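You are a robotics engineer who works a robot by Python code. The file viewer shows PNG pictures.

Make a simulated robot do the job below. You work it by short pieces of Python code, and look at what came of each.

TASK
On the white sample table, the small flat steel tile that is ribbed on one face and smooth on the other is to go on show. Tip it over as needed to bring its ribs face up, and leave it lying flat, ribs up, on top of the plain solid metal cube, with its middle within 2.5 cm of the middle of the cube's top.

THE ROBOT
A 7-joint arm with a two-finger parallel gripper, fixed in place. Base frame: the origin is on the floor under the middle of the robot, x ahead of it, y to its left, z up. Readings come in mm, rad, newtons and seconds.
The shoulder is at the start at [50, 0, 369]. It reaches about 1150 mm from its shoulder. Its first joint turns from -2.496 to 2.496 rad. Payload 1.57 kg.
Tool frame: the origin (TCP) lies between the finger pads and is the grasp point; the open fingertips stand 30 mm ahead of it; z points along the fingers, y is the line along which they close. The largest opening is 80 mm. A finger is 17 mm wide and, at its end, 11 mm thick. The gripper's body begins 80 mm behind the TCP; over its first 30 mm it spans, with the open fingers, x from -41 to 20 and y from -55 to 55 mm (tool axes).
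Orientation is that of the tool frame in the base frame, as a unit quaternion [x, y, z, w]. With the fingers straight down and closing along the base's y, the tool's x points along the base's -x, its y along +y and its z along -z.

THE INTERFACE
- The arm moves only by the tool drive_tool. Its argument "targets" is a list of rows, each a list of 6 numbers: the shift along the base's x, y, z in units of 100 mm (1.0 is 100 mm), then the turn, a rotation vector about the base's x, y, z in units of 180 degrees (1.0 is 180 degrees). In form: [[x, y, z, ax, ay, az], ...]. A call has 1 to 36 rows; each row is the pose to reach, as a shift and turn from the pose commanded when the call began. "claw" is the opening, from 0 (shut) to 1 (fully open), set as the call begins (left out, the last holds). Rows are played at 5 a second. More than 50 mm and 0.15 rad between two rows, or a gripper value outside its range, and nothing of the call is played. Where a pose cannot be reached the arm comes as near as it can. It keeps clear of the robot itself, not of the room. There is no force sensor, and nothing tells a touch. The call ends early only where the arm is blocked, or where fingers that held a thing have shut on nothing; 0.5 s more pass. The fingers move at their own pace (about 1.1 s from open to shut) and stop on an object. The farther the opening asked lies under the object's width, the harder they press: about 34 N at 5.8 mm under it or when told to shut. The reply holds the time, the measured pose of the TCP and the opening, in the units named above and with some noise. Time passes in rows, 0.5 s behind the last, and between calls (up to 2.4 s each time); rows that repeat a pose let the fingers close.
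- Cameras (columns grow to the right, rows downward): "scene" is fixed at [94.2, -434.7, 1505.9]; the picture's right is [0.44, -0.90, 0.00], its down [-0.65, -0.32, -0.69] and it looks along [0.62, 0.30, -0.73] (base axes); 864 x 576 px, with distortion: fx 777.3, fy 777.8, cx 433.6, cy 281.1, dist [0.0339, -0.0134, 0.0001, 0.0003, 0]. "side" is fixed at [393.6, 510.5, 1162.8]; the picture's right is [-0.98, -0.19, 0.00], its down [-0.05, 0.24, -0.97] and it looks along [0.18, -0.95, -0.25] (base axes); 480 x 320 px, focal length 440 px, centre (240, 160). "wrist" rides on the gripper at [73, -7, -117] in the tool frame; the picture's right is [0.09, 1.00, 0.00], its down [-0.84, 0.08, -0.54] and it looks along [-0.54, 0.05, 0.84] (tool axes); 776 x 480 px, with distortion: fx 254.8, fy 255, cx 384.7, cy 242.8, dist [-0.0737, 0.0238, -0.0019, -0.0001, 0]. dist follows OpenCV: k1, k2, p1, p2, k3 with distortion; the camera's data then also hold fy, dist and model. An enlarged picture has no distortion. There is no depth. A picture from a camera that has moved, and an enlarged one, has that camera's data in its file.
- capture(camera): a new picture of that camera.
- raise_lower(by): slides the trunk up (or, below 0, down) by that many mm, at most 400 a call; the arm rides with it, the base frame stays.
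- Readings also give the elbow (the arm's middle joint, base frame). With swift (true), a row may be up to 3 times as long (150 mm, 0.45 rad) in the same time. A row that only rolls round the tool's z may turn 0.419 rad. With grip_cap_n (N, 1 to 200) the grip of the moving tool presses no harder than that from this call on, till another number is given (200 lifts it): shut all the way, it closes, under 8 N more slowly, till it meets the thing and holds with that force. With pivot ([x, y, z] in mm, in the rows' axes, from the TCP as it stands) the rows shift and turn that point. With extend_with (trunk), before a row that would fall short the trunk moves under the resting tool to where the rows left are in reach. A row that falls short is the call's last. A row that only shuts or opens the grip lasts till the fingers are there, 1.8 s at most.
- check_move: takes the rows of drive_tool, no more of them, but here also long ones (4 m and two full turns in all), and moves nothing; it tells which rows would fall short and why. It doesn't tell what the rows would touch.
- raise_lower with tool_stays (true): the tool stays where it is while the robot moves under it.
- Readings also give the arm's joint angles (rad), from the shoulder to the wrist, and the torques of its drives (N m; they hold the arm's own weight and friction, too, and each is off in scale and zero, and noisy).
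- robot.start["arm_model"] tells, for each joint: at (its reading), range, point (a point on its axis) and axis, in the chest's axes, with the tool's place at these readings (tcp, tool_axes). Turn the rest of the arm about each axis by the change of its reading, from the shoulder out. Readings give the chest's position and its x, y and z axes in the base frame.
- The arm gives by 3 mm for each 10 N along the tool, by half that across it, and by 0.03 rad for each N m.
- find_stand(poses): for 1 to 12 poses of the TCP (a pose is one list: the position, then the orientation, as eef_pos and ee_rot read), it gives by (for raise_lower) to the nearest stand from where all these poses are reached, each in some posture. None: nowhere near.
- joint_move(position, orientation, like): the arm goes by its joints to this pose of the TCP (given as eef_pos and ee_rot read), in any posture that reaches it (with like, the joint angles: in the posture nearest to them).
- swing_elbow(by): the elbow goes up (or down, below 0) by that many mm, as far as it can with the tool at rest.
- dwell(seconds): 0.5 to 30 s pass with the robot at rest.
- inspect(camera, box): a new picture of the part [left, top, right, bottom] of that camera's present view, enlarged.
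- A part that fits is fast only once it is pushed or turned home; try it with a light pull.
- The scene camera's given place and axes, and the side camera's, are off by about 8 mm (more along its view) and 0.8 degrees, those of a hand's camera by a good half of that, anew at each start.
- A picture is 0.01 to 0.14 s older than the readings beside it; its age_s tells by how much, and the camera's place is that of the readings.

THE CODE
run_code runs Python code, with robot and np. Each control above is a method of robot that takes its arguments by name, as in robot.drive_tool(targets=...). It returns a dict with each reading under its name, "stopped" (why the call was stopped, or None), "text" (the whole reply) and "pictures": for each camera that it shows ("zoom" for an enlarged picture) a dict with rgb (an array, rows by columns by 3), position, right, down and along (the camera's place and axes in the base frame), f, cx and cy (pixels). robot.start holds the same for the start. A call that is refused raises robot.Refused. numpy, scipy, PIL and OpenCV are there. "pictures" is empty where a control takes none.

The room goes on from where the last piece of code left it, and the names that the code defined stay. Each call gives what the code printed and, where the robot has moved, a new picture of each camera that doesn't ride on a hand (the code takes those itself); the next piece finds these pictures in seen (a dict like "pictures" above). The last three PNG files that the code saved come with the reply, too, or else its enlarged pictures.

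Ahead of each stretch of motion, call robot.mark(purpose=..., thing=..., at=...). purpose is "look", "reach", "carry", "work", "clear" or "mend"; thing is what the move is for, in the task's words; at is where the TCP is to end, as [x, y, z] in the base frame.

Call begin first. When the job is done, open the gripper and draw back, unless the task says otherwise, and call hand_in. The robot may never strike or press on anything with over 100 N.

Request:
begin()

```text
The code runs in /workdir/runs/start0.
clock: 0.0
eef_pos: [396.0, 2.0, 738.2]
ee_rot: [0.0, 1.0, -0.001, 0.0]
gripper_width: 80.5
joint angles: [0.159, -0.014, -0.079, 0.314, 0.166, 0.641, -0.108]
joint torques: [-0.13, -6.76, 1.32, -4.23, 0.02, 0.07, -0.04]
elbow: [159.8, 27.3, 985.3]
trunk travel left (down, up): [-89.0, 121.0]
chest position: [0.4, -0.1, 452.0]
chest axes: [[1.0, 0.0, -0.0004], [0.0, 1.0, -0.0011], [0.0004, 0.0011, 1.0]]
at 0 s; pictures: scene, side
```

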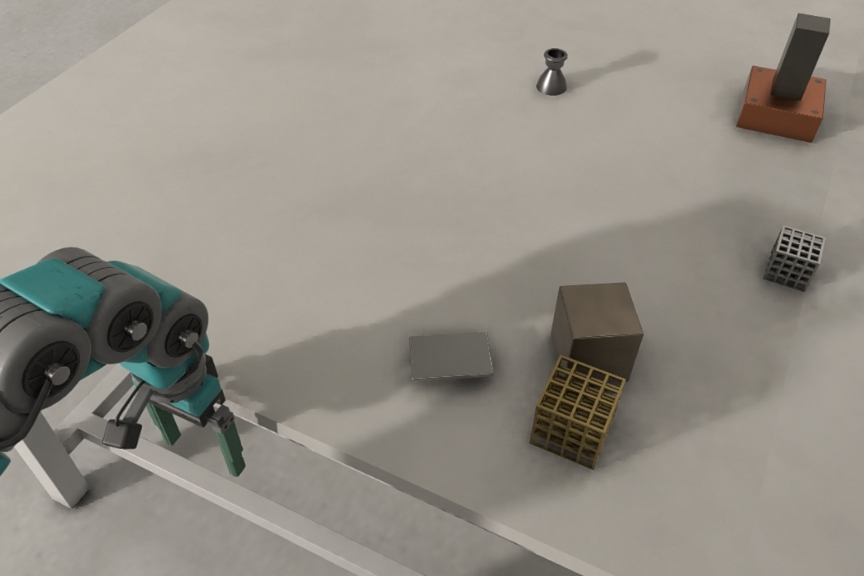

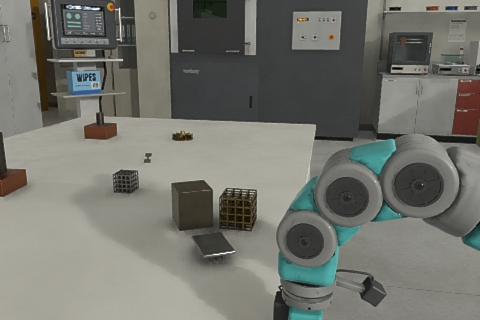

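```python
print(robot.start.keys())
for k,v in robot.start.items():
    if k!='pictures': print(k,v)
for c,p in robot.start['pictures'].items():
    print(c,{k:v for k,v in p.items() if k!='rgb'})
a=robot.inspect(camera='scene',box=[380,305,524,401])
b=robot.inspect(camera='side',box=[175,220,255,274])
c=robot.inspect(camera='side',box=[155,170,275,270])
for r in (a,b,c):
    print({k:(v if k!='rgb' else v.shape) for k,v in r['pictures']['zoom'].items()})
```

```text
dict_keys(['stopped', 'text', 'clock', 'eef_pos', 'ee_rot', 'gripper_width', 'joint angles', 'joint torques', 'elbow', 'trunk travel left (down, up)', 'chest position', 'chest axes', 'pictures', 'arm_model'])
stopped None
text clock: 0.0
eef_pos: [396.0, 2.0, 738.2]
ee_rot: [0.0, 1.0, -0.001, 0.0]
gripper_width: 80.5
joint angles: [0.159, -0.014, -0.079, 0.314, 0.166, 0.641, -0.108]
joint torques: [-0.13, -6.76, 1.32, -4.23, 0.02, 0.07, -0.04]
elbow: [159.8, 27.3, 985.3]
trunk travel left (down, up): [-89.0, 121.0]
chest position: [0.4, -0.1, 452.0]
chest axes: [[1.0, 0.0, -0.0004], [0.0, 1.0, -0.0011], [0.0004, 0.0011, 1.0]]
clock 0.0
eef_pos [396.0, 2.0, 738.2]
ee_rot [0.0, 1.0, -0.001, 0.0]
gripper_width 80.5
joint angles [0.159, -0.014, -0.079, 0.314, 0.166, 0.641, -0.108]
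joint torques [-0.13, -6.76, 1.32, -4.23, 0.02, 0.07, -0.04]
elbow [159.8, 27.3, 985.3]
trunk travel left (down, up) [-89.0, 121.0]
chest position [0.4, -0.1, 452.0]
chest axes [[1.0, 0.0, -0.0004], [0.0, 1.0, -0.0011], [0.0004, 0.0011, 1.0]]
arm_model {'at': [0.15882, -0.01431, -0.07819, 0.31433, 0.1665, 0.64106, -0.10751], 'range': [[-2.46091, 2.46091], [-0.41888, 0.64577], [-0.62832, 0.62832], [-0.29671, 0.64577], [-2.86234, 2.86234], [-0.68068, 0.68068], [-3.00197, 3.00197]], 'point': [[49.8, -0.4, -84.7], [46.7, -0.2, 144.2], [41.5, 6.2, 287.8], [158.4, 25.2, 530.8], [225.5, 18.0, 555.7], [395.9, -0.4, 499.4], [395.9, -0.3, 439.4]], 'axis': [[0.0004, 0.0011, -1.0], [0.4743, 2.9623, 0.0034], [1.973, -0.316, 0.086], [0.6512, 3.8979, -0.6184], [0.933, -0.1011, 0.3454], [0.322, 2.9827, 0.0029], [0.0005, 0.0009, -1.0]], 'slides': [False, False, False, False, False, False, False], 'tcp': [396.0, -0.2, 284.4], 'tool_axes': [[-1.0, 0.0, -0.0005], [0.0, 1.0, 0.0009], [0.0005, 0.0009, -1.0]]}
scene {'position': array([  94.2, -434.7, 1505.9]), 'right': array([ 0.4398, -0.8981,  0.    ]), 'down': array([-0.6527, -0.3197, -0.6869]), 'along': array([ 0.6169,  0.3021, -0.7268]), 'f': 777.3, 'cx': 433.6, 'cy': 281.1, 'fy': 777.8, 'dist': array([ 0.0339, -0.0134,  0.0001,  0.0003,  0.    ]), 'model': 'radial', 'age_s': 0.07}
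wrist {'position': array([324. ,  -4.8, 855.7]), 'right': array([-0.0915,  0.9958, -0.0014]), 'down': array([0.8368, 0.0777, 0.542 ]), 'along': array([ 0.5397,  0.0484, -0.8404]), 'f': 254.8, 'cx': 384.7, 'cy': 242.8, 'fy': 255.0, 'dist': array([-0.0737,  0.0238, -0.0019, -0.0001,  0.    ]), 'model': 'radial', 'age_s': 0.078}
side {'position': array([ 393.6,  510.5, 1162.8]), 'right': array([-0.9818, -0.1898,  0.    ]), 'down': array([-0.0469,  0.2425, -0.969 ]), 'along': array([ 0.184 , -0.9514, -0.247 ]), 'f': 439.6, 'cx': 240.0, 'cy': 160.0, 'age_s': 0.091}
{'position': array([  94.2, -434.7, 1505.9]), 'right': array([ 0.4398, -0.8981,  0.    ]), 'down': array([-0.6527, -0.3197, -0.6869]), 'along': array([ 0.6169,  0.3021, -0.7268]), 'f': 4666.2, 'cx': 321.7, 'cy': -143.1, 'age_s': 0.07, 'rgb': (576, 864, 3)}
{'position': array([ 393.6,  510.5, 1162.8]), 'right': array([-0.9818, -0.1898,  0.    ]), 'down': array([-0.0469,  0.2425, -0.969 ]), 'along': array([ 0.184 , -0.9514, -0.247 ]), 'f': 2605.0, 'cx': 388.1, 'cy': -355.6, 'age_s': 0.091, 'rgb': (320, 480, 3)}
{'position': array([ 393.6,  510.5, 1162.8]), 'right': array([-0.9818, -0.1898,  0.    ]), 'down': array([-0.0469,  0.2425, -0.969 ]), 'along': array([ 0.184 , -0.9514, -0.247 ]), 'f': 1406.7, 'cx': 320.0, 'cy': -32.0, 'age_s': 0.091, 'rgb': (320, 480, 3)}
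at 0 s; pictures: 002_zoom.png, 003_zoom.png, 004_zoom.png
```

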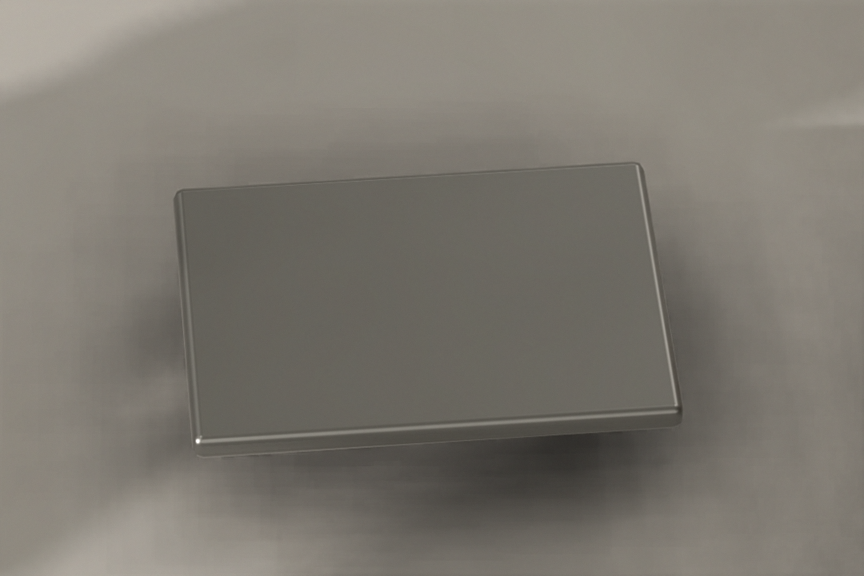

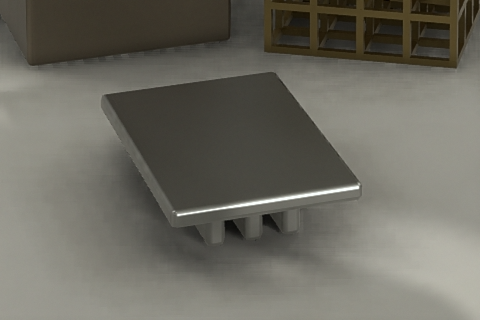

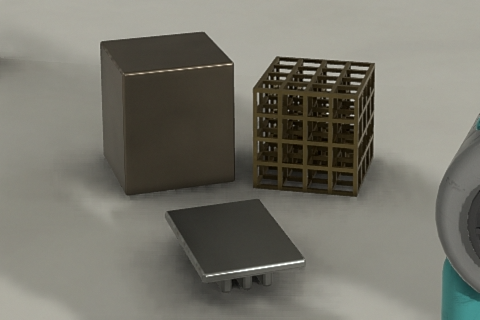

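```python
from PIL import Image
Z1=a['pictures']['zoom'];Z2=b['pictures']['zoom'];Z3=c['pictures']['zoom']
def save(p,name,s=1):
    im=Image.fromarray(p['rgb'])
    if s!=1: im=im.resize((int(im.width*s),int(im.height*s)),Image.LANCZOS)
    im.save(name)
Z4=robot.inspect(camera='scene',box=[490,270,700,410])['pictures']['zoom']
W0=robot.capture(camera='wrist')['pictures']['wrist']
save(Z4,'a.png');save(Z2,'b.png',2.5);save(W0,'c.png',1.5)
```

```text
at 0 s; pictures: a.png, b.png, c.png
```

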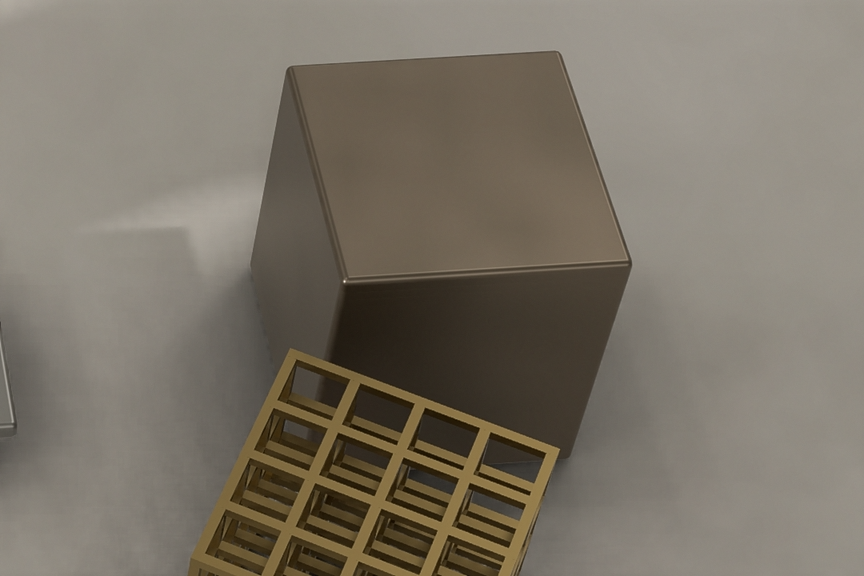

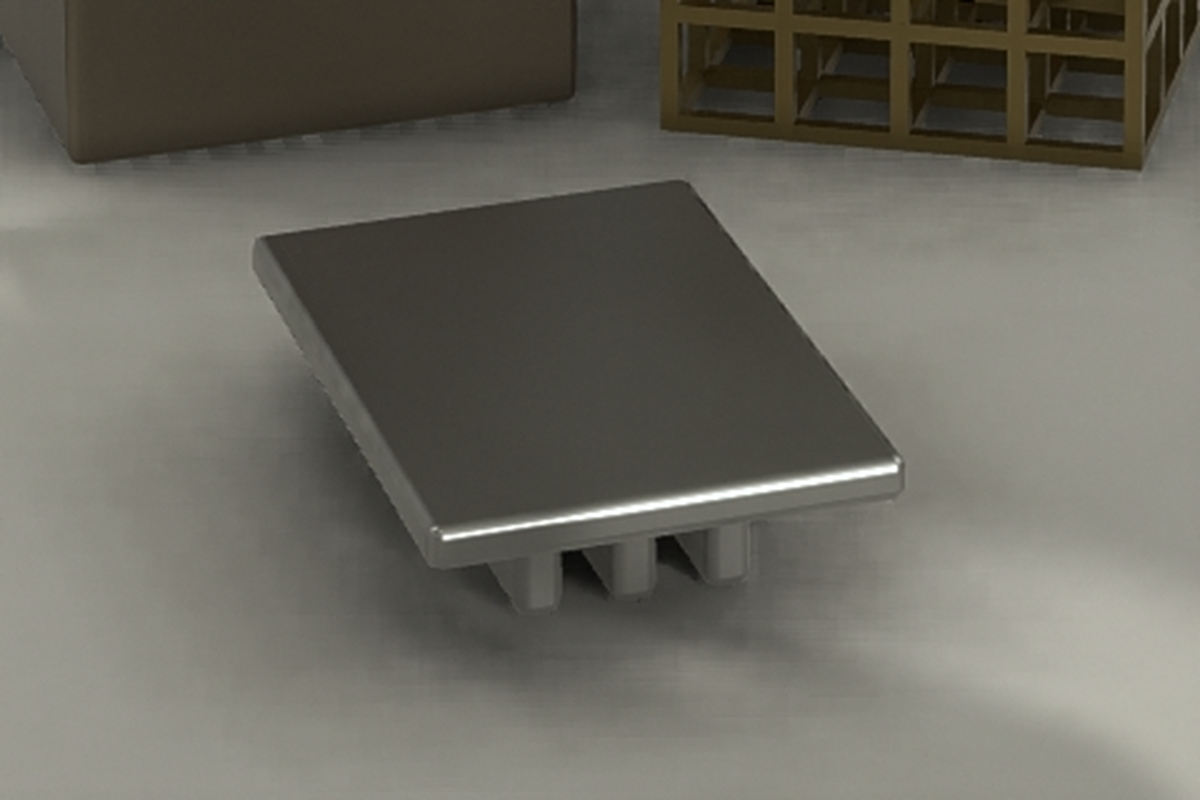

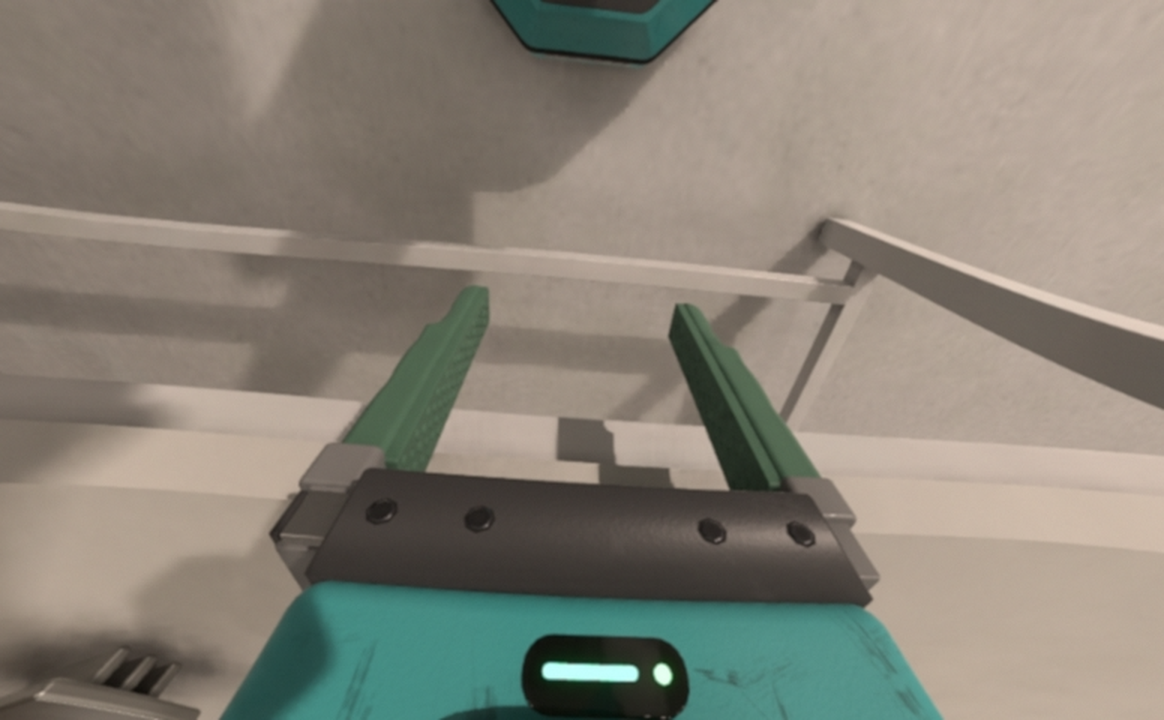

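```python
import cv2
np.set_printoptions(precision=2,suppress=True,linewidth=150)
def ray(p,uv):
    if 'dist' in p and p['dist'] is not None:
        K=np.array([[p['f'],0,p['cx']],[0,p.get('fy',p['f']),p['cy']],[0,0,1.]])
        x,y=cv2.undistortPointsIter(np.array([[uv]],float),K,np.array(p['dist']),None,None,(3,100,1e-10))[0,0]
    else:
        x=(uv[0]-p['cx'])/p['f'];y=(uv[1]-p['cy'])/p['f']
    d=np.array(p['along'])+x*np.array(p['right'])+y*np.array(p['down'])
    return np.array(p['position'],float),d/np.linalg.norm(d)
def proj(p,X):
    X=np.atleast_2d(X)-np.array(p['position'])
    c=np.stack([X@p['right'],X@p['down'],X@p['along']],1)
    if 'dist' in p and p['dist'] is not None:
        K=np.array([[p['f'],0,p['cx']],[0,p.get('fy',p['f']),p['cy']],[0,0,1.]])
        return cv2.projectPoints(c,np.zeros(3),np.zeros(3),K,np.array(p['dist']))[0][:,0]
    return np.stack([p['cx']+p['f']*c[:,0]/c[:,2],p['cy']+p['f']*c[:,1]/c[:,2]],1)
def tri(*obs):
    A=np.zeros((3,3));b=np.zeros(3);rs=[ray(p,uv) for p,uv in obs]
    for o,d in rs:
        M=np.eye(3)-np.outer(d,d);A+=M;b+=M@o
    X=np.linalg.solve(A,b)
    return X,[round(float(np.linalg.norm(np.cross(X-o,d))),1) for o,d in rs]
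def onz(p,uv,z):
    o,d=ray(p,uv);return o+d*(z-o[2])/d[2]
# tile top corners: scene TL,TR,BR,BL
ts=[(176,190),(642,162),(682,410),(196,442)]
# side: TL(scene)= far +x,+y => side near-left
td=[(432/2.5,533/2.5),(256/2.5,238/2.5),(688/2.5,180/2.5),(904/2.5,460/2.5)]
T=[]
for s,d in zip(ts,td):
    X,e=tri((Z1,s),(Z2,d));T.append(X);print(X,e)
T=np.array(T);print([np.linalg.norm(T[i]-T[(i+1)%4]) for i in range(4)],T.mean(0))
cs=[(288,66),(561,50),(632,264),(344,283)]
cd=[(123,73),(100,41),(204,31),(234,63)]
C=[]
for s,d in zip(cs,cd):
    X,e=tri((Z4,s),(Z3,d));C.append(X);print(X,e)
C=np.array(C);print([np.linalg.norm(C[i]-C[(i+1)%4]) for i in range(4)],C.mean(0))
print(tri((Z4,(250,272)),(Z3,(127,195))))
Z5=robot.inspect(camera='wrist',box=[0,380,160,480])['pictures']['zoom']
save(Z5,'a.png');save(Z3,'b.png',2.5)
```

```text
[ 588.54 -161.1   814.66] [1.3, 1.3]
[ 633.76 -238.2   814.41] [1.6, 1.6]
[ 583.43 -267.96  813.8 ] [1.5, 1.5]
[ 538.27 -191.21  814.01] [1.0, 1.0]
[np.float64(89.38050136308223), np.float64(58.47595658208458), np.float64(89.04787844423778), np.float64(58.605207097483806)] [ 586.   -214.62  814.22]
[ 679.74 -302.09  877.69] [1.6, 1.6]
[ 717.88 -366.04  877.32] [1.6, 1.6]
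[ 654.35 -403.49  876.7 ] [1.3, 1.3]
[ 616.57 -339.85  876.07] [1.5, 1.5]
[np.float64(74.4619942065971), np.float64(73.75202980897375), np.float64(74.01372764856679), np.float64(73.6063014175673)] [ 667.13 -352.87  876.94]
(array([ 679.02, -301.72,  793.33]), [0.3, 0.3])
at 0 s; pictures: a.png, b.png
```

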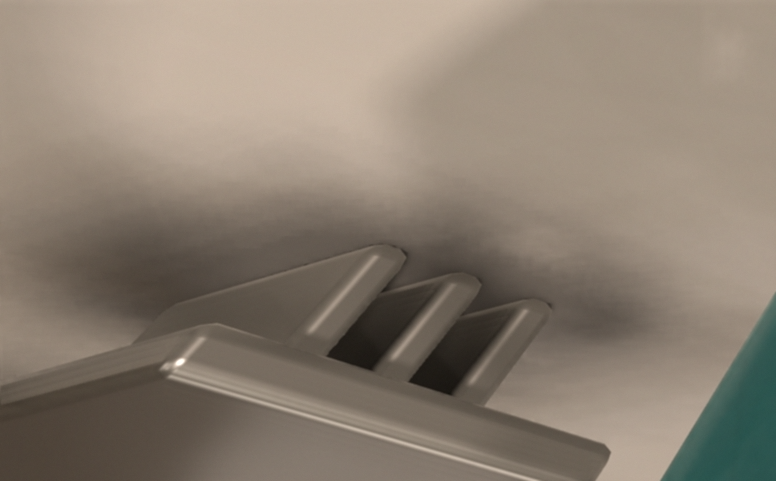

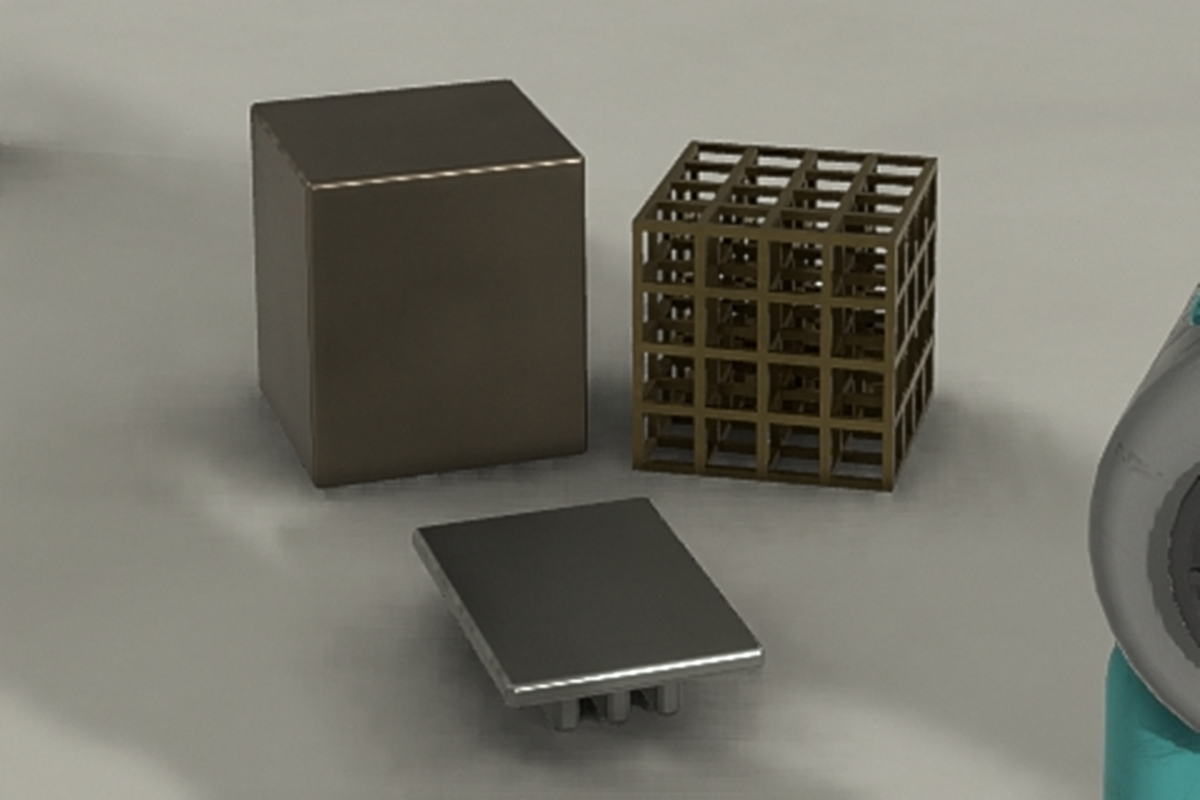

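```python
Z6=robot.inspect(camera='scene',box=[70,340,280,480])['pictures']['zoom']
Z7=robot.inspect(camera='side',box=[250,210,415,320])['pictures']['zoom']
S0=robot.start['pictures']['scene'];D0=robot.start['pictures']['side']
for uv in [(230,400),(400,478),(600,570),(230,412),(400,487),(580,574)]:
    print(uv,onz(S0,uv,794))
for uv in [(315,124),(308,180)]:
    print(uv,onz(D0,uv,794))
# lattice top corners
ls=[(560,356),(627,380),(608,433),(538,404)]
ld=[(634/2.5,219/2.5),(692/2.5,141/2.5),(938/2.5,158/2.5),(895/2.5,238/2.5)]
Lc=[]
for s,d in zip(ls,ld):
    X,e=tri((S0,s),(Z3,d));Lc.append(X);print(X,e)
save(Z6,'a.png',1.4);save(Z7,'b.png',2.5)
Z8=robot.inspect(camera='wrist',box=[230,160,560,364])['pictures']['zoom'];save(Z8,'c.png',1.5)
```

```text
(230, 400) [438.84 -16.92 794.  ]
(400, 478) [ 436.63 -229.03  794.  ]
(600, 570) [ 435.09 -439.8   794.  ]
(230, 412) [426.06 -26.34 794.  ]
(400, 487) [ 427.78 -233.7   794.  ]
(580, 574) [ 423.28 -424.39  794.  ]
(315, 124) [  438.34 -1697.38   794.  ]
(308, 180) [ 431.6  -718.13  794.  ]
[ 601.28 -332.82  861.95] [0.8, 0.8]
[ 602.24 -404.01  860.97] [1.3, 1.3]
[ 533.39 -405.37  860.1 ] [1.8, 1.8]
[ 533.63 -333.53  861.77] [2.0, 2.0]
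at 0 s; pictures: a.png, b.png, c.png
```

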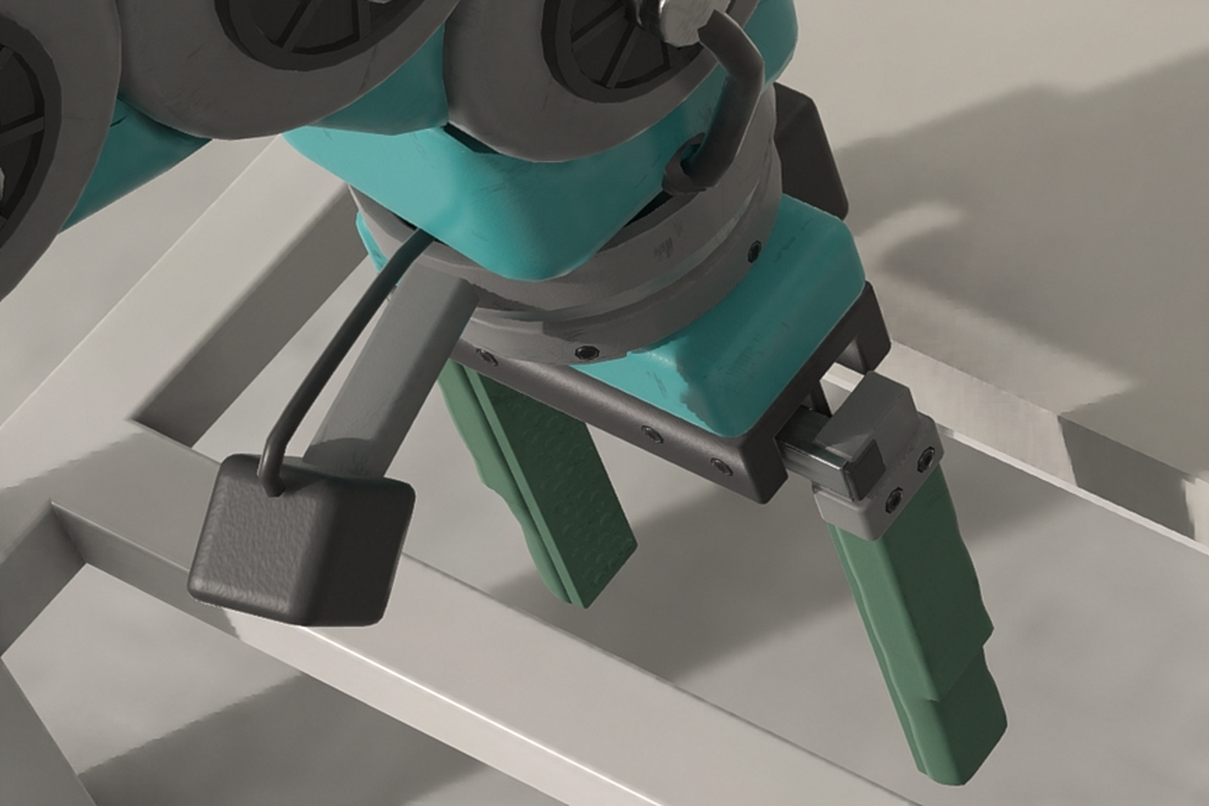

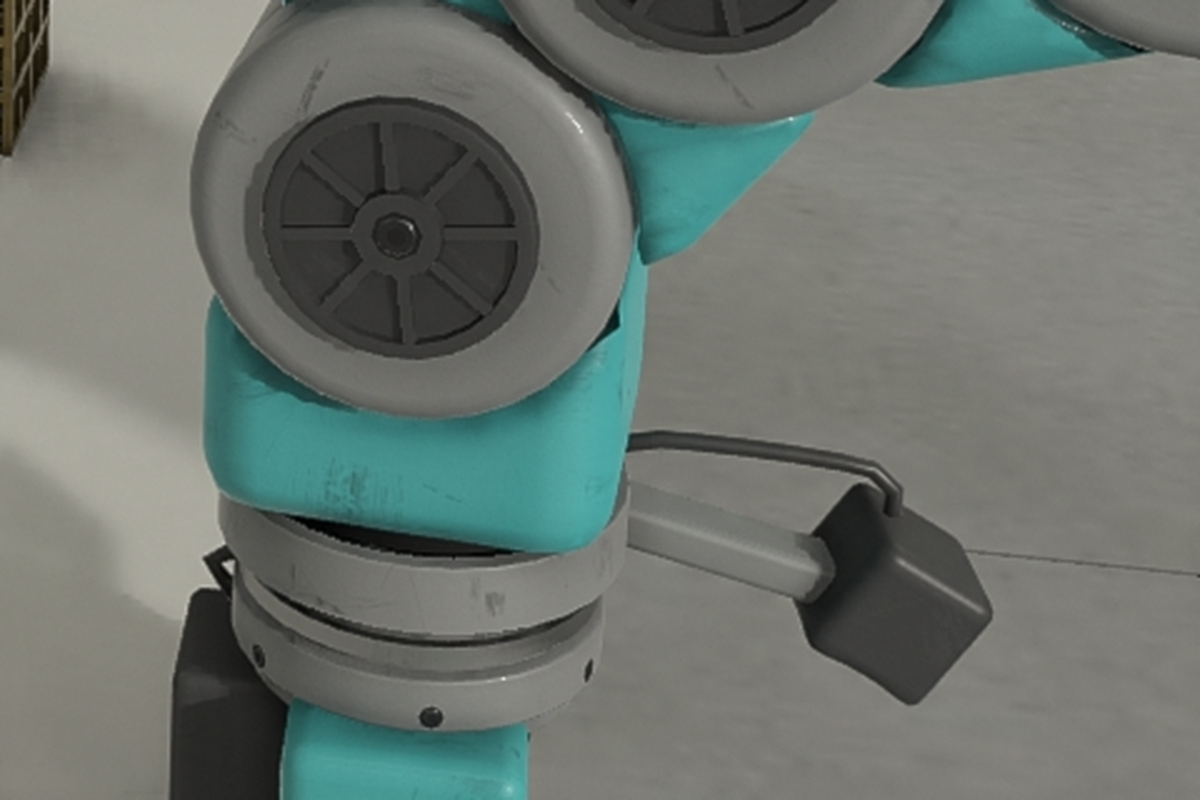

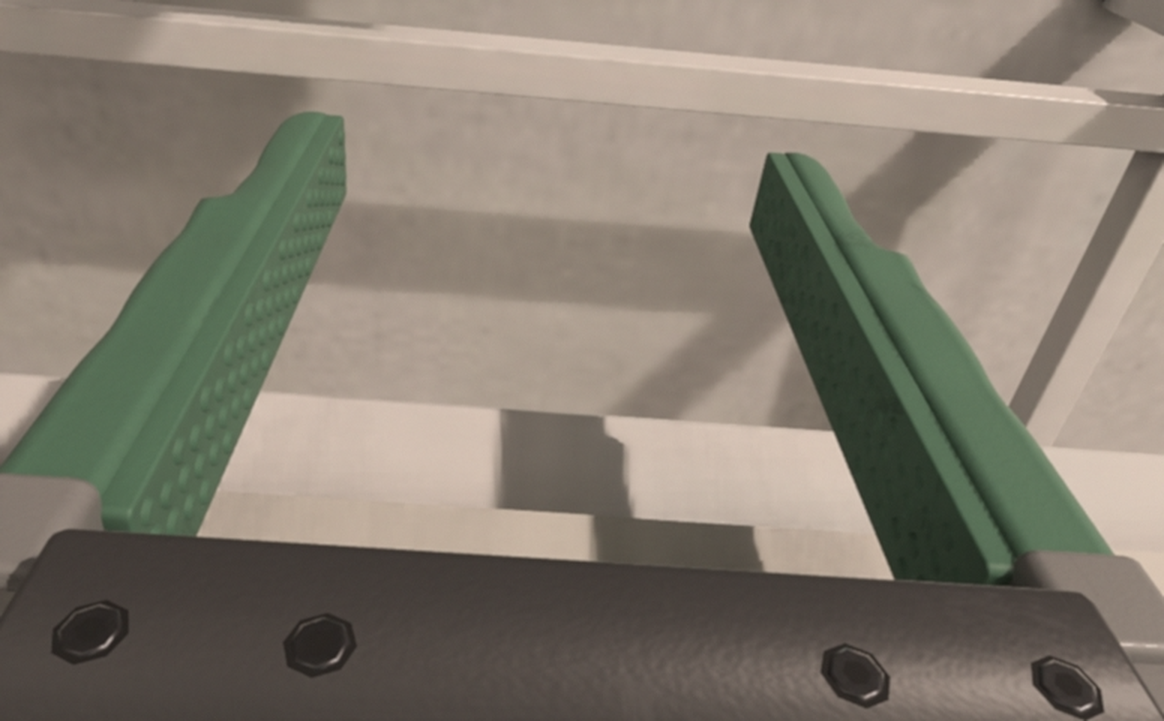

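```python
from scipy.spatial.transform import Rotation as R
from scipy.optimize import least_squares
p0=np.array(robot.start['eef_pos']);R0=R.from_quat(robot.start['ee_rot'])
tips=np.array([[8.5,-40,30],[-8.5,-40,30],[8.5,40,30],[-8.5,40,30]])
print(proj(Z8,p0+R0.apply(tips))*1.5)
print(proj(Z6,p0+R0.apply(tips))*1.4)
print('right tips',[ (R0.inv().apply(X-p0),e) for X,e in (tri((Z8,(767/1.5,154/1.5)),(Z6,(586/1.4,608/1.4))),tri((Z8,(750/1.5,226/1.5)),(Z6,(636/1.4,546/1.4))))])
# camera body in side view, on plane y ~ +6 (near face)
def ony(p,uv,y):
    o,d=ray(p,uv);return o+d*(y-o[1])/d[1]
for uv in [(994,612),(914,706),(806,640),(885,545),(945,530)]:
    print(uv,R0.inv().apply(ony(Z7,np.array(uv)/2.5,6)-p0))
for uv in [(172,700),(195,590),(205,555),(192,190),(636,220),(395,235),(530,740),(232,610),(603,630)]:
    print(uv,R0.inv().apply(ony(Z7,np.array(uv)/2.5,2)-p0))
r=robot.capture(camera='wrist');print(r['text'])
for i in range(4):
    r=robot.capture(camera='wrist');print(r.get('eef_pos'),r.get('ee_rot'),r['pictures']['wrist']['position'])
print(robot.check_move(targets=[[0,0,1.5,0,0,0]]))
```

```text
[[330.93 128.84]
 [334.64 211.68]
 [763.44 165.73]
 [743.68 244.63]]
[[931.23 832.89]
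 [982.52 763.23]
 [605.95 675.17]
 [659.6  609.16]]
right tips [(array([17.31, 31.21, -2.61]), [6.6, 6.6]), (array([-3.79, 38.58, 13.11]), [7.8, 7.8])]
(994, 612) [  87.09    3.73 -133.54]
(914, 706) [  75.58    3.77 -114.34]
(806, 640) [  57.12    3.75 -124.75]
(885, 545) [  68.71    3.71 -144.01]
(945, 530) [  78.11    3.7  -147.84]
(172, 700) [-51.15  -0.2  -97.51]
(195, 590) [ -47.48   -0.24 -120.01]
(205, 555) [ -45.85   -0.25 -127.11]
(192, 190) [ -49.58   -0.39 -196.58]
(636, 220) [  25.02   -0.39 -197.49]
(395, 235) [ -14.79   -0.38 -191.26]
(530, 740) [ 12.14  -0.19 -97.29]
(232, 610) [ -40.82   -0.23 -116.8 ]
(603, 630) [  23.55   -0.24 -120.32]
taken
None None [324.   -4.8 855.7]
None None [324.   -4.8 855.7]
None None [324.   -4.8 855.7]
None None [324.   -4.8 855.7]
{'stopped': None, 'text': 'would fall short: row 1 (row 1: joint 6 at its end (1 is at the shoulder); short by 116.0 mm and 0.0 rad; no clear posture reaches the last pose from here; it does with the tool turned by [0.367, -0.367, 0.0] rad about the base axes; with extend_with the robot looks for a place from which the rows are in reach)', 'would fall short': 'row 1 (row 1: joint 6 at its end (1 is at the shoulder); short by 116.0 mm and 0.0 rad; no clear posture reaches the last pose from here; it does with the tool turned by [0.367, -0.367, 0.0] rad about the base axes; with extend_with the robot looks for a place from which the rows are in reach)', 'pictures': {}}
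at 0 s; pictures: scene, side
```

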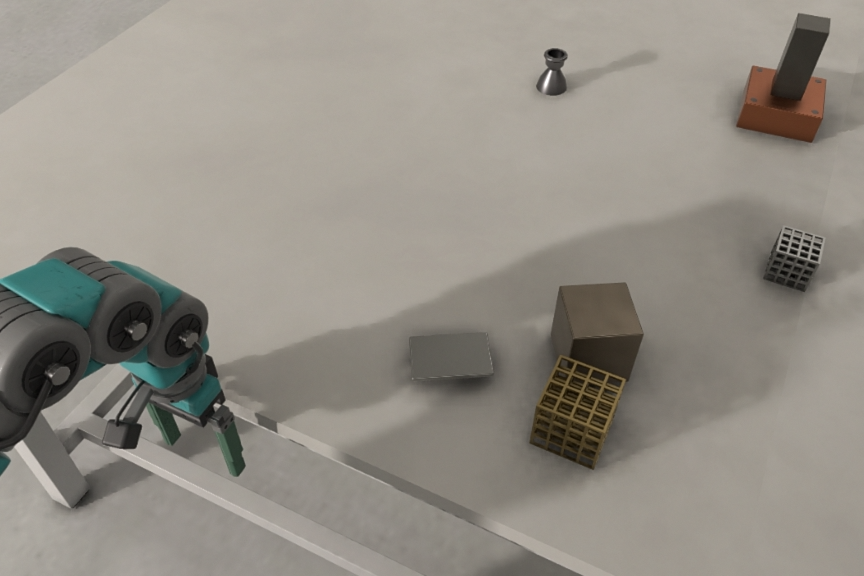

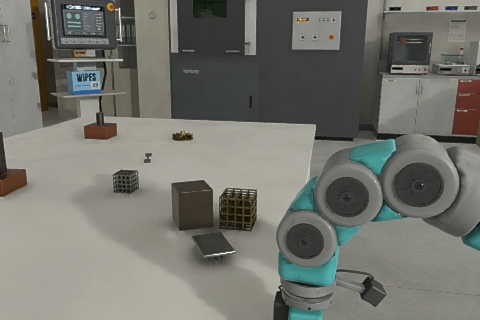

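```python
def Rx(a):c,s=np.cos(a),np.sin(a);return np.array([[1,0,0],[0,c,-s],[0,s,c]])
def Ry(a):c,s=np.cos(a),np.sin(a);return np.array([[c,0,s],[0,1,0],[-s,0,c]])
def Rz(a):c,s=np.cos(a),np.sin(a);return np.array([[c,-s,0],[s,c,0],[0,0,1]])
def fk(q,h,pts=False):
    p=np.array([50.,0,h]);M=Rz(-q[0]);P=[]
    for Rm,l in [(Ry(q[1]),72)]*3+[(Rx(q[2]),72)]*2+[(Ry(q[3]),72)]*4+[(Rz(q[4]),63.2),(Ry(q[5]),72),(Ry(q[5]),72),(Ry(q[5]),60),(Rz(q[6]),155)]:
        P.append(p);M=M@Rm;p=p+M[:,2]*l
    return (p,M,np.array(P)) if pts else (p,M)
am=robot.start['arm_model'];q0=np.array(am['at']);rng=np.array(am['range'])
print(fk(q0,452,True))
def ik(p,M,h,qs,w=0.3):
    sc=np.array([1,3,2,4,1,3,1.])
    def f(q):
        pp,MM=fk(q,h)
        return np.r_[pp-p,300*R.from_matrix(MM@M.T).as_rotvec(),w*(q-qs)*sc]
    s=least_squares(f,np.clip(qs,rng[:,0]+1e-4,rng[:,1]-1e-4),bounds=(rng[:,0],rng[:,1]))
    return s.x,np.linalg.norm(s.fun[:6])
def ori(head,el,roll=0):
    # heading deg, elevation deg (fingers point down by el); roll 0 = camera underneath, 180 = camera on top
    return Rz(np.radians(head))@Ry(np.radians(90+el))@Rz(np.radians(roll))
print(R.from_matrix(ori(0,90)).as_quat())
u=np.array([0.506,-0.862,0])
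for h in (452,510,570):
  for el,roll in ((40,0),(45,0),(25,180),(10,180)):
    M=ori(-59.6,el,roll);G=np.array([580,-215,810])-30*u+(np.array([0,0,45]) if el==10 else 0)
    p=G-M[:,2]*19
    best=None
    for j7 in (-1.5,1.5):
        qs=q0.copy();qs[6]=j7
        q,e=ik(p,M,h,qs)
        if best is None or e<best[1]:best=(q,e)
    print(h,el,roll,best[0],round(best[1],2))
```

```text
(array([396.4 ,   0.59, 736.18]), array([[-1.,  0.,  0.],
       [ 0.,  1., -0.],
       [-0., -0., -1.]]), array([[  50.  ,    0.  ,  452.  ],
       [  48.98,    0.16,  523.99],
       [  46.95,    0.49,  595.96],
       [  43.9 ,    0.98,  667.9 ],
       [  41.74,    7.02,  739.61],
       [  40.5 ,   18.57,  810.67],
       [  61.29,   26.04,  879.2 ],
       [ 102.05,   28.7 ,  938.48],
       [ 158.81,   26.28,  982.72],
       [ 225.99,   19.02, 1007.57],
       [ 284.96,   12.65, 1029.39],
       [ 353.59,    5.23, 1008.89],
       [ 396.4 ,    0.6 ,  951.18],
       [ 396.4 ,    0.6 ,  891.18]]))
[0. 1. 0. 0.]
452 40 0 [ 0.25  0.03 -0.17  0.3  -0.34  0.43  0.92] 0.0
452 45 0 [ 0.26  0.05 -0.14  0.27 -0.31  0.47  0.86] 0.0
452 25 180 [ 0.19 -0.   -0.25  0.38 -0.5   0.32 -1.96] 0.0
452 10 180 [ 0.22 -0.02 -0.35  0.41 -0.61  0.26 -1.77] 0.0
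510 40 0 [ 0.22  0.02 -0.18  0.36 -0.35  0.37  1.03] 0.0
510 45 0 [ 0.23  0.03 -0.15  0.33 -0.32  0.4   0.96] 0.0
510 25 180 [ 0.15 -0.01 -0.29  0.43 -0.51  0.27 -1.82] 0.0
510 10 180 [ 0.17 -0.02 -0.42  0.46 -0.58  0.22 -1.62] 0.0
570 40 0 [ 0.19  0.02 -0.21  0.42 -0.36  0.31  1.14] 0.0
570 45 0 [ 0.2   0.03 -0.17  0.39 -0.33  0.34  1.06] 0.0
570 25 180 [ 0.12  0.   -0.35  0.48 -0.48  0.22 -1.69] 0.0
570 10 180 [ 0.12 -0.01 -0.51  0.5  -0.49  0.18 -1.5 ] 0.0
at 0 s; pictures: none, as the robot has not moved
```

```python
OBS=[]  # (camname, pic, toolpose, pointfunc, uv, sigma_px)
def add(cam,pic,pose,fn,uv,s=1.,sig=2.): OBS.append((cam,{k:v for k,v in pic.items() if k!='rgb'},pose,fn,np.array(uv,float)/s,sig))
P0=dict(tx=(580,30),ty=(-215,30),ta=(-1.04,.2),L=(89,5),W=(58.5,5),H=(19,5),t=(5,3),RL=(80,10),RW=(29,5),zt=(794,30),
        cx=(660,30),cy=(-353,30),ca=(-1.04,.2),cw=(74,5),ch=(84,5),lx=(560,30),ly=(-369,30),la=(-1.57,.2),lw=(70,5),lh=(70,5),
        fw=(8.5,0.7),fz=(30,0.7),sx=(20,3),sa=(17,10),sb=(30,10),sz=(-85,10))
for c_,sp,sr in (('scene',6,.010),('side',6,.010),('wrist',3,.006)):
    for i in range(3): P0[c_+'p%d'%i]=(0,sp*(1.5 if i==2 else 1));P0[c_+'r%d'%i]=(0,sr)
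POSES={}
def addpose(n,p,q,w):
    POSES[n]=(np.array(p,float),R.from_quat(q).as_matrix(),w)
    for i in range(3): P0[n+'p%d'%i]=(0,0.6);P0[n+'r%d'%i]=(0,0.002)
def v3(P,n): return np.array([P[n+'0'],P[n+'1'],P[n+'2']])
def tpose(P,n):
    p,M,w=POSES[n];return p+v3(P,n+'p'),R.from_rotvec(v3(P,n+'r')).as_matrix()@M
Aw=R0.as_matrix().T@np.stack([W0['right'],W0['down'],W0['along']],1);pw=R0.inv().apply(W0['position']-p0);print(pw,Aw)
def fixcam(P,cam,pic,pose=None):
    A=np.stack([pic['right'],pic['down'],pic['along']],1);o=np.array(pic['position'],float)
    if cam=='wrist' and pose is not None:
        p,M,w=POSES[pose];dR=R.from_rotvec(v3(P,pose+'r')).as_matrix();o=p+v3(P,pose+'p')+dR@(o-p);A=dR@A
    o=o+A@v3(P,cam+'p');A=A@R.from_rotvec(v3(P,cam+'r')).as_matrix()
    d=dict(pic);d.update(position=o,right=A[:,0],down=A[:,1],along=A[:,2]);return d
def tile(a,b,k='top'):
    def f(P,pose):
        v={'top':(a*P['L']/2,b*P['W']/2,P['H']),'und':(a*P['L']/2,b*P['W']/2,P['H']-P['t']),'rib':(a*P['RL']/2,b*P['RW']/2,0)}[k]
        return np.array([P['tx'],P['ty'],P['zt']])+Rz(P['ta'])@v
    return f
def cube(a,b,z,n='c'): return lambda P,pose:np.array([P[n+'x'],P[n+'y'],P['zt']])+Rz(P[n+'a'])@[a*P[n+'w']/2,b*P[n+'w']/2,z*P[n+'h']]
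def tip(a,b):
    def f(P,pose):
        p,M=tpose(P,pose);return p+M@[a*P['fw'],b*POSES[pose][2]/2,P['fz']]
    return f
def screw(k,b):
    def f(P,pose):
        p,M=tpose(P,pose);return p+M@[P['sx'],b*P[k],P['sz']]
    return f
addpose('A',p0,robot.start['ee_rot'],80.2)
ab=[(-1,1),(1,1),(1,-1),(-1,-1)]
for (a_,b_),s,d in zip(ab,ts,td): add('scene',Z1,None,tile(a_,b_),s,sig=3);add('side',Z2,None,tile(a_,b_),d)
for (a_,b_),s,d in zip(ab,cs,cd): add('scene',Z4,None,cube(a_,b_,1),s,sig=2.5);add('side',Z3,None,cube(a_,b_,1),d,sig=1.2)
for (a_,b_),s,d in zip(ab,ls,ld): add('scene',S0,None,cube(a_,b_,1,'l'),s,sig=1.5);add('side',Z3,None,cube(a_,b_,1,'l'),d,sig=1.2)
add('scene',Z4,None,cube(-1,1,1,'l'),(291,348));add('scene',Z4,None,cube(1,1,1,'l'),(559,449));add('scene',Z4,None,cube(-1,-1,1,'l'),(191,557))
add('side',Z2,None,cube(-1,1,0,'l'),(661,129),2.5);add('side',Z2,None,cube(-1,-1,0,'l'),(1142,170),2.5)
add('side',Z2,None,cube(-1,1,0),(74,165),2.5);add('side',Z2,None,cube(-1,-1,0),(579,98),2.5);add('scene',Z4,None,cube(1,-1,0),(569,459),sig=3)
add('side',Z2,None,tile(-1,1,'und'),(433,571),2.5);add('side',Z2,None,tile(-1,-1,'und'),(906,495),2.5)
add('side',Z2,None,tile(-1,1,'rib'),(520,614),2.5);add('side',Z2,None,tile(-1,-1,'rib'),(750,578),2.5)
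add('wrist',Z5,'A',tile(-1,-1,'top'),(160,376),sig=6);add('wrist',Z5,'A',tile(-1,-1,'und'),(212,320),sig=6);add('wrist',Z5,'A',tile(-1,1,'und'),(617,446),sig=6)
add('wrist',Z5,'A',tile(-1,-1,'rib'),(382,240),sig=6);add('wrist',Z5,'A',tile(-1,1,'rib'),(556,302),sig=6);add('wrist',Z5,'A',tile(1,-1,'rib'),(170,305),sig=8)
for (a_,b_),uv in zip([(1,-1),(-1,-1),(1,1),(-1,1)],[(343,117),(346,194),(767,154),(750,226)]): add('wrist',Z8,'A',tip(a_,b_),uv,1.5,1.5)
add('scene',Z6,'A',tip(1,1),(586,608),1.4);add('scene',Z6,'A',tip(-1,1),(636,546),1.4);add('scene',Z6,'A',tip(1,-1),(915,769),1.4)
for (k,b_),uv in zip([('sb',-1),('sa',-1),('sa',1),('sb',1)],[(90,631),(320,644),(855,675),(1067,686)]): add('wrist',Z8,'A',screw(k,b_),uv,1.5,2)
for (k,b_),uv in zip([('sb',-1),('sa',-1),('sa',1)],[(720,466),(652,434),(486,356)]): add('scene',Z6,'A',screw(k,b_),uv,1.4,2)
def solve(show=True):
    ks=list(P0);m=np.array([P0[k][0] for k in ks],float);sg=np.array([P0[k][1] for k in ks],float)
    def f(x):
        P=dict(zip(ks,m+x*sg))
        return np.concatenate([(proj(fixcam(P,c,pic,po),fn(P,po))[0]-uv)/sig for c,pic,po,fn,uv,sig in OBS]+[x])
    s=least_squares(f,np.zeros(len(ks)),method='lm')
    P=dict(zip(ks,m+s.x*sg));sd=np.sqrt(np.diag(np.linalg.inv(s.jac.T@s.jac)))*sg
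    res=s.fun[:2*len(OBS)].reshape(-1,2)
    if show:
        print('; '.join('%s %.3f±%.3f'%(k,P[k],e) if g<0.5 else '%s %.1f±%.1f'%(k,P[k],e) for k,e,g in zip(ks,sd,sg)))
        print('rms',res.std(),[(i,OBS[i][0],r.round(1)) for i,r in enumerate(res) if abs(r).max()>2])
    return P
P=solve()
```

```text
[  72.     -7.03 -117.49] [[ 0.09 -0.84 -0.54]
 [ 1.    0.08  0.05]
 [-0.   -0.54  0.84]]
tx 578.4±1.6; ty -221.2±1.5; ta -1.035±0.005; L 88.4±0.7; W 58.6±0.5; H 20.9±0.4; t 5.2±0.4; RL 58.2±1.7; RW 28.9±0.7; zt 788.6±1.5; cx 659.5±2.2; cy -357.5±2.2; ca -1.033±0.006; cw 73.7±0.6; ch 83.9±0.7; lx 559.7±1.9; ly -372.6±2.2; la -1.570±0.006; lw 69.6±0.5; lh 69.6±0.7; fw 8.0±0.2; fz 30.0±0.7; sx 18.7±0.6; sa 18.3±0.2; sb 33.4±0.4; sz -86.5±1.0; scenep0 -1.4±3.9; scener0 -0.006±0.004; scenep1 6.8±3.2; scener1 0.004±0.004; scenep2 4.9±4.6; scener2 -0.005±0.003; sidep0 4.9±3.5; sider0 0.002±0.003; sidep1 3.1±3.3; sider1 0.002±0.004; sidep2 2.0±4.6; sider2 -0.009±0.003; wristp0 -0.9±0.3; wristr0 -0.001±0.004; wristp1 3.2±0.8; wristr1 -0.004±0.002; wristp2 -3.4±1.0; wristr2 0.000±0.003; Ap0 0.1±0.6; Ar0 -0.000±0.002; Ap1 0.0±0.6; Ar1 0.000±0.002; Ap2 0.1±0.6; Ar2 -0.000±0.002
rms 0.4186690940859342 []
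at 0 s; pictures: none, as the robot has not moved
```

```python
head=np.degrees(P['ta']);u=np.array([np.cos(P['ta']),np.sin(P['ta']),0]);v=np.array([-u[1],u[0],0]);ez=np.array([0,0,1.])
tc=np.array([P['tx'],P['ty'],P['zt']]);cc=np.array([P['cx'],P['cy'],P['zt']+P['ch']])
print('edge',[onz(fixcam(P,'scene',S0),uv,P['zt']) for uv in [(230,400),(400,478),(600,570)]])
G=tc-u*37+ez*18.3
def at(G,M,gz=16): return G-M[:,2]*gz,M
keys={'pre':at(G-ori(head,35)[:,2]*60,ori(head,35)),'pick':at(G,ori(head,35)),'lift':at(G+ez*90,ori(head,28,-30)),'mid':at(G+ez*100,ori(head,22,-90)),
'rolled':at(G+ez*90+u*20,ori(head,17,-180)),'down':at(G-u*15,ori(head,25,-180)),'ribs':at(tc-u*15+ez*18,ori(head,30,-180)),'over':at(cc+ez*45,ori(head,30,-180)),'set':at(cc+ez*18,ori(head,30,-180))}
for h in (452,520,560):
    q=q0.copy()
    for k,(p,M) in keys.items():
        q,e=ik(p,M,h,q);print(h,k,p,q,round(e,1),fk(q,h,True)[2][9:13,2]-P['zt'])
print(robot.find_stand(poses=[list(map(float,np.r_[p,R.from_matrix(M).as_quat()])) for p,M in keys.values()]))
```

```text
edge [array([430.66, -26.01, 788.61]), array([ 429.49, -235.48,  788.61]), array([ 428.96, -444.63,  788.61])]
452 pre [ 527.72 -135.82  850.5 ] [ 0.47 -0.03 -0.33  0.3   0.05  0.42  0.79] 0.0 [177.81 201.95 205.77 185.21]
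452 pick [ 552.82 -178.08  816.09] [ 0.51 -0.01 -0.33  0.32  0.06  0.37  0.78] 0.0 [159.45 176.33 174.13 150.8 ]
452 lift [ 552.3  -177.2   904.42] [ 0.5   0.   -0.29  0.26 -0.13  0.41  0.28] 0.0 [193.38 220.39 229.97 216.75]
452 mid [ 551.94 -176.59  912.91] [ 0.35 -0.   -0.26  0.3  -0.36  0.38 -0.63] 0.0 [187.27 208.31 215.48 204.83]
452 rolled [ 561.91 -193.39  901.59] [ 0.18  0.01 -0.19  0.34 -0.72  0.34 -1.97] 0.0 [175.72 186.17 186.72 175.84]
452 down [ 544.45 -163.98  813.67] [ 0.09 -0.01 -0.21  0.4  -0.63  0.33 -1.87] 0.0 [150.31 150.23 138.33 115.93]
452 ribs [ 563.67 -196.35  814.61] [ 0.15  0.02 -0.14  0.36 -0.63  0.35 -1.99] 0.0 [165.34 169.34 158.47 133.5 ]
452 over [ 652.43 -345.54  925.56] [ 0.3   0.2  -0.02  0.06 -0.62  0.49 -2.57] 0.0 [186.53 228.74 251.77 244.44]
452 set [ 652.43 -345.54  898.56] [ 0.32  0.17 -0.03  0.12 -0.62  0.44 -2.47] 0.0 [182.02 215.21 229.45 217.44]
520 pre [ 527.72 -135.82  850.5 ] [ 0.42 -0.05 -0.41  0.37  0.2   0.35  0.79] 0.0 [199.66 213.88 209.54 185.21]
520 pick [ 552.82 -178.08  816.09] [ 0.47 -0.03 -0.41  0.38  0.21  0.3   0.78] 0.0 [180.6  187.55 177.64 150.8 ]
520 lift [ 552.3  -177.2   904.42] [ 0.48 -0.03 -0.36  0.33 -0.    0.34  0.32] 0.0 [218.86 234.62 234.64 216.75]
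520 mid [ 551.94 -176.59  912.91] [ 0.32 -0.02 -0.32  0.37 -0.31  0.31 -0.52] 0.0 [214.58 223.45 220.52 204.83]
520 rolled [ 561.91 -193.39  901.59] [ 0.16 -0.01 -0.24  0.41 -0.74  0.29 -1.78] 0.0 [204.72 202.07 192.04 175.84]
520 down [ 544.45 -163.98  813.67] [ 0.05 -0.01 -0.25  0.46 -0.66  0.28 -1.69] 0.0 [177.57 164.74 143.04 115.92]
520 ribs [ 563.67 -196.35  814.61] [ 0.14  0.01 -0.18  0.43 -0.65  0.29 -1.82] 0.0 [194.83 185.02 163.52 133.5 ]
520 over [ 652.43 -345.54  925.56] [ 0.31  0.15 -0.03  0.2  -0.66  0.38 -2.34] 0.0 [235.84 257.57 261.65 244.44]
520 set [ 652.43 -345.54  898.56] [ 0.33  0.13 -0.04  0.23 -0.68  0.35 -2.27] 0.0 [224.17 239.09 237.47 217.44]
560 pre [ 527.72 -135.82  850.5 ] [ 0.37 -0.05 -0.46  0.4   0.29  0.32  0.8 ] 0.0 [211.   219.89 211.43 185.21]
560 pick [ 552.82 -178.08  816.09] [ 0.43 -0.03 -0.46  0.42  0.3   0.27  0.78] 0.0 [191.62 193.28 179.41 150.8 ]
560 lift [ 552.3  -177.2   904.42] [ 0.45 -0.03 -0.4   0.37  0.07  0.3   0.34] 0.0 [231.68 241.52 236.87 216.75]
560 mid [ 551.94 -176.59  912.91] [ 0.29 -0.03 -0.36  0.4  -0.27  0.27 -0.46] 0.0 [228.27 230.81 222.93 204.83]
560 rolled [ 561.91 -193.39  901.59] [ 0.15 -0.01 -0.28  0.44 -0.74  0.26 -1.66] 0.0 [219.17 209.79 194.58 175.84]
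560 down [ 544.45 -163.98  813.67] [ 0.03 -0.   -0.28  0.49 -0.66  0.25 -1.58] 0.0 [191.03 171.72 145.26 115.92]
560 ribs [ 563.67 -196.35  814.61] [ 0.13  0.01 -0.21  0.46 -0.66  0.26 -1.72] 0.0 [209.88 192.81 165.98 133.5 ]
560 over [ 652.43 -345.54  925.56] [ 0.33  0.13 -0.04  0.25 -0.69  0.34 -2.23] 0.0 [258.12 269.9  265.73 244.44]
560 set [ 652.43 -345.54  898.56] [ 0.35  0.12 -0.06  0.28 -0.7   0.31 -2.16] 0.0 [244.8  250.31 241.16 217.44]
{'stopped': None, 'text': 'by: 100.0', 'by': 100.0, 'pictures': {}}
at 0 s; pictures: scene, side
```

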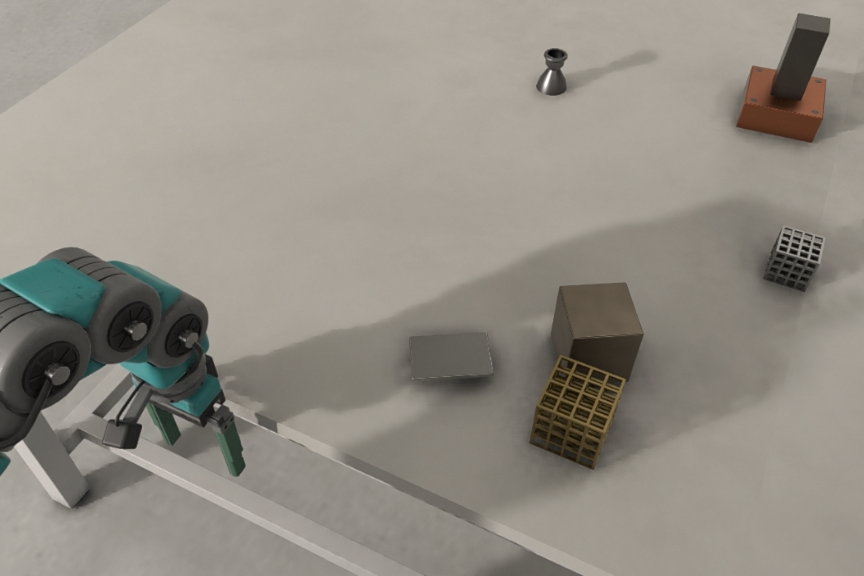

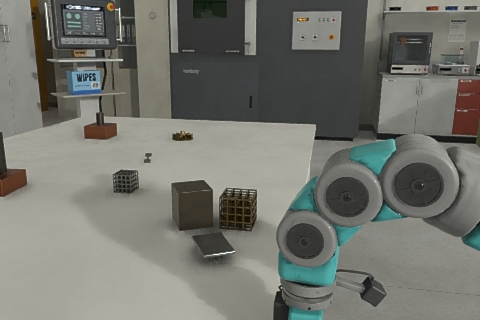

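```python
from scipy.spatial.transform import Slerp
HULL=np.array([[x,y,30] for x in(-8.5,8.5) for y in(-51,51)]+[[x,y,z] for x in(-41,20) for y in(-57,57) for z in(-80,-125)]+[[x,y,z] for x,z in((86,-112),(97,-134)) for y in(-22,8)]+[[40*np.cos(a),48*np.sin(a),z] for a in np.arange(0,6.28,.5) for z in(-165,-240)])
def clear(path): return np.array([(p+HULL@M.T)[:,2].min()-P['zt'] for p,M in path])
def rows(path):
    return [list(map(float,np.r_[(p-cmd[0])/100,R.from_matrix(M@cmd[1].T).as_rotvec()/np.pi])) for p,M in path]
def steps(path):
    pp=[cmd]+list(path)
    return np.array([[np.linalg.norm(b[0]-a[0]),R.from_matrix(b[1]@a[1].T).magnitude()] for a,b in zip(pp,pp[1:])]).max(0)
def go(path,**k):
    global cmd,last
    last=robot.drive_tool(targets=rows(path),**k);print(last['text'])
    cmd=(np.array(path[-1][0]),np.array(path[-1][1]))
    print('stopped',last['stopped'],'err',np.array(last['eef_pos'])-cmd[0],np.degrees((R.from_quat(last['ee_rot'])*R.from_matrix(cmd[1]).inv()).as_rotvec()))
    return last
def slerp(A,B,s): return R.from_rotvec(R.from_matrix(B@A.T).as_rotvec()*s).as_matrix()@A
def ease(n,a=0.25):
    t=(np.arange(n)+.5)/n;w=np.minimum(1,np.minimum(t,1-t)/a);return np.cumsum(w)/w.sum()
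def line(A,B,n,bulge=np.zeros(3)): return [(A[0]+(B[0]-A[0])*s+bulge*4*s*(1-s),slerp(A[1],B[1],s)) for s in ease(n)]
pre=at(G-ori(head,35)[:,2]*50,ori(head,35))
robot.mark(purpose='reach',thing='ribbed steel tile',at=list(map(float,keys['pick'][0])))
last=robot.raise_lower(by=100);print(last['text'])
rB=last
cmd=(np.array(last['eef_pos']),R.from_quat(last['ee_rot']).as_matrix())
path=line(cmd,pre,14,np.array([0,0,12.]))
print(clear(path),steps(path));print(robot.check_move(targets=rows(path))['text'])
WB=robot.capture(camera='wrist')['pictures']['wrist'];save(WB,'a.png',1.5)
Z9=robot.inspect(camera='side',box=[120,120,210,180])['pictures']['zoom'];save(Z9,'b.png',1.5)
```

```text
clock: 1.7
eef_pos: [396.5, 1.8, 837.1]
ee_rot: [0.0, 1.0, -0.001, -0.001]
gripper_width: 80.5
joint angles: [0.161, -0.014, -0.079, 0.314, 0.168, 0.641, -0.108]
joint torques: [0.17, -7.24, 1.55, -3.6, -0.04, -0.04, 0.01]
elbow: [156.1, 30.2, 1086.5]
trunk travel left (down, up): [-189.0, 21.0]
chest position: [0.7, 1.5, 553.4]
chest axes: [[1.0, 0.0, -0.0005], [0.0, 1.0, -0.0011], [0.0005, 0.0011, 1.0]]
[18.71 19.61 21.02 22.83 24.48 26.01 27.4  28.67 29.78 30.73 31.45 31.81 31.95 31.99] [19.11  0.13]
every row is in reach
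at 2 s; pictures: scene, side, a.png, b.png
```

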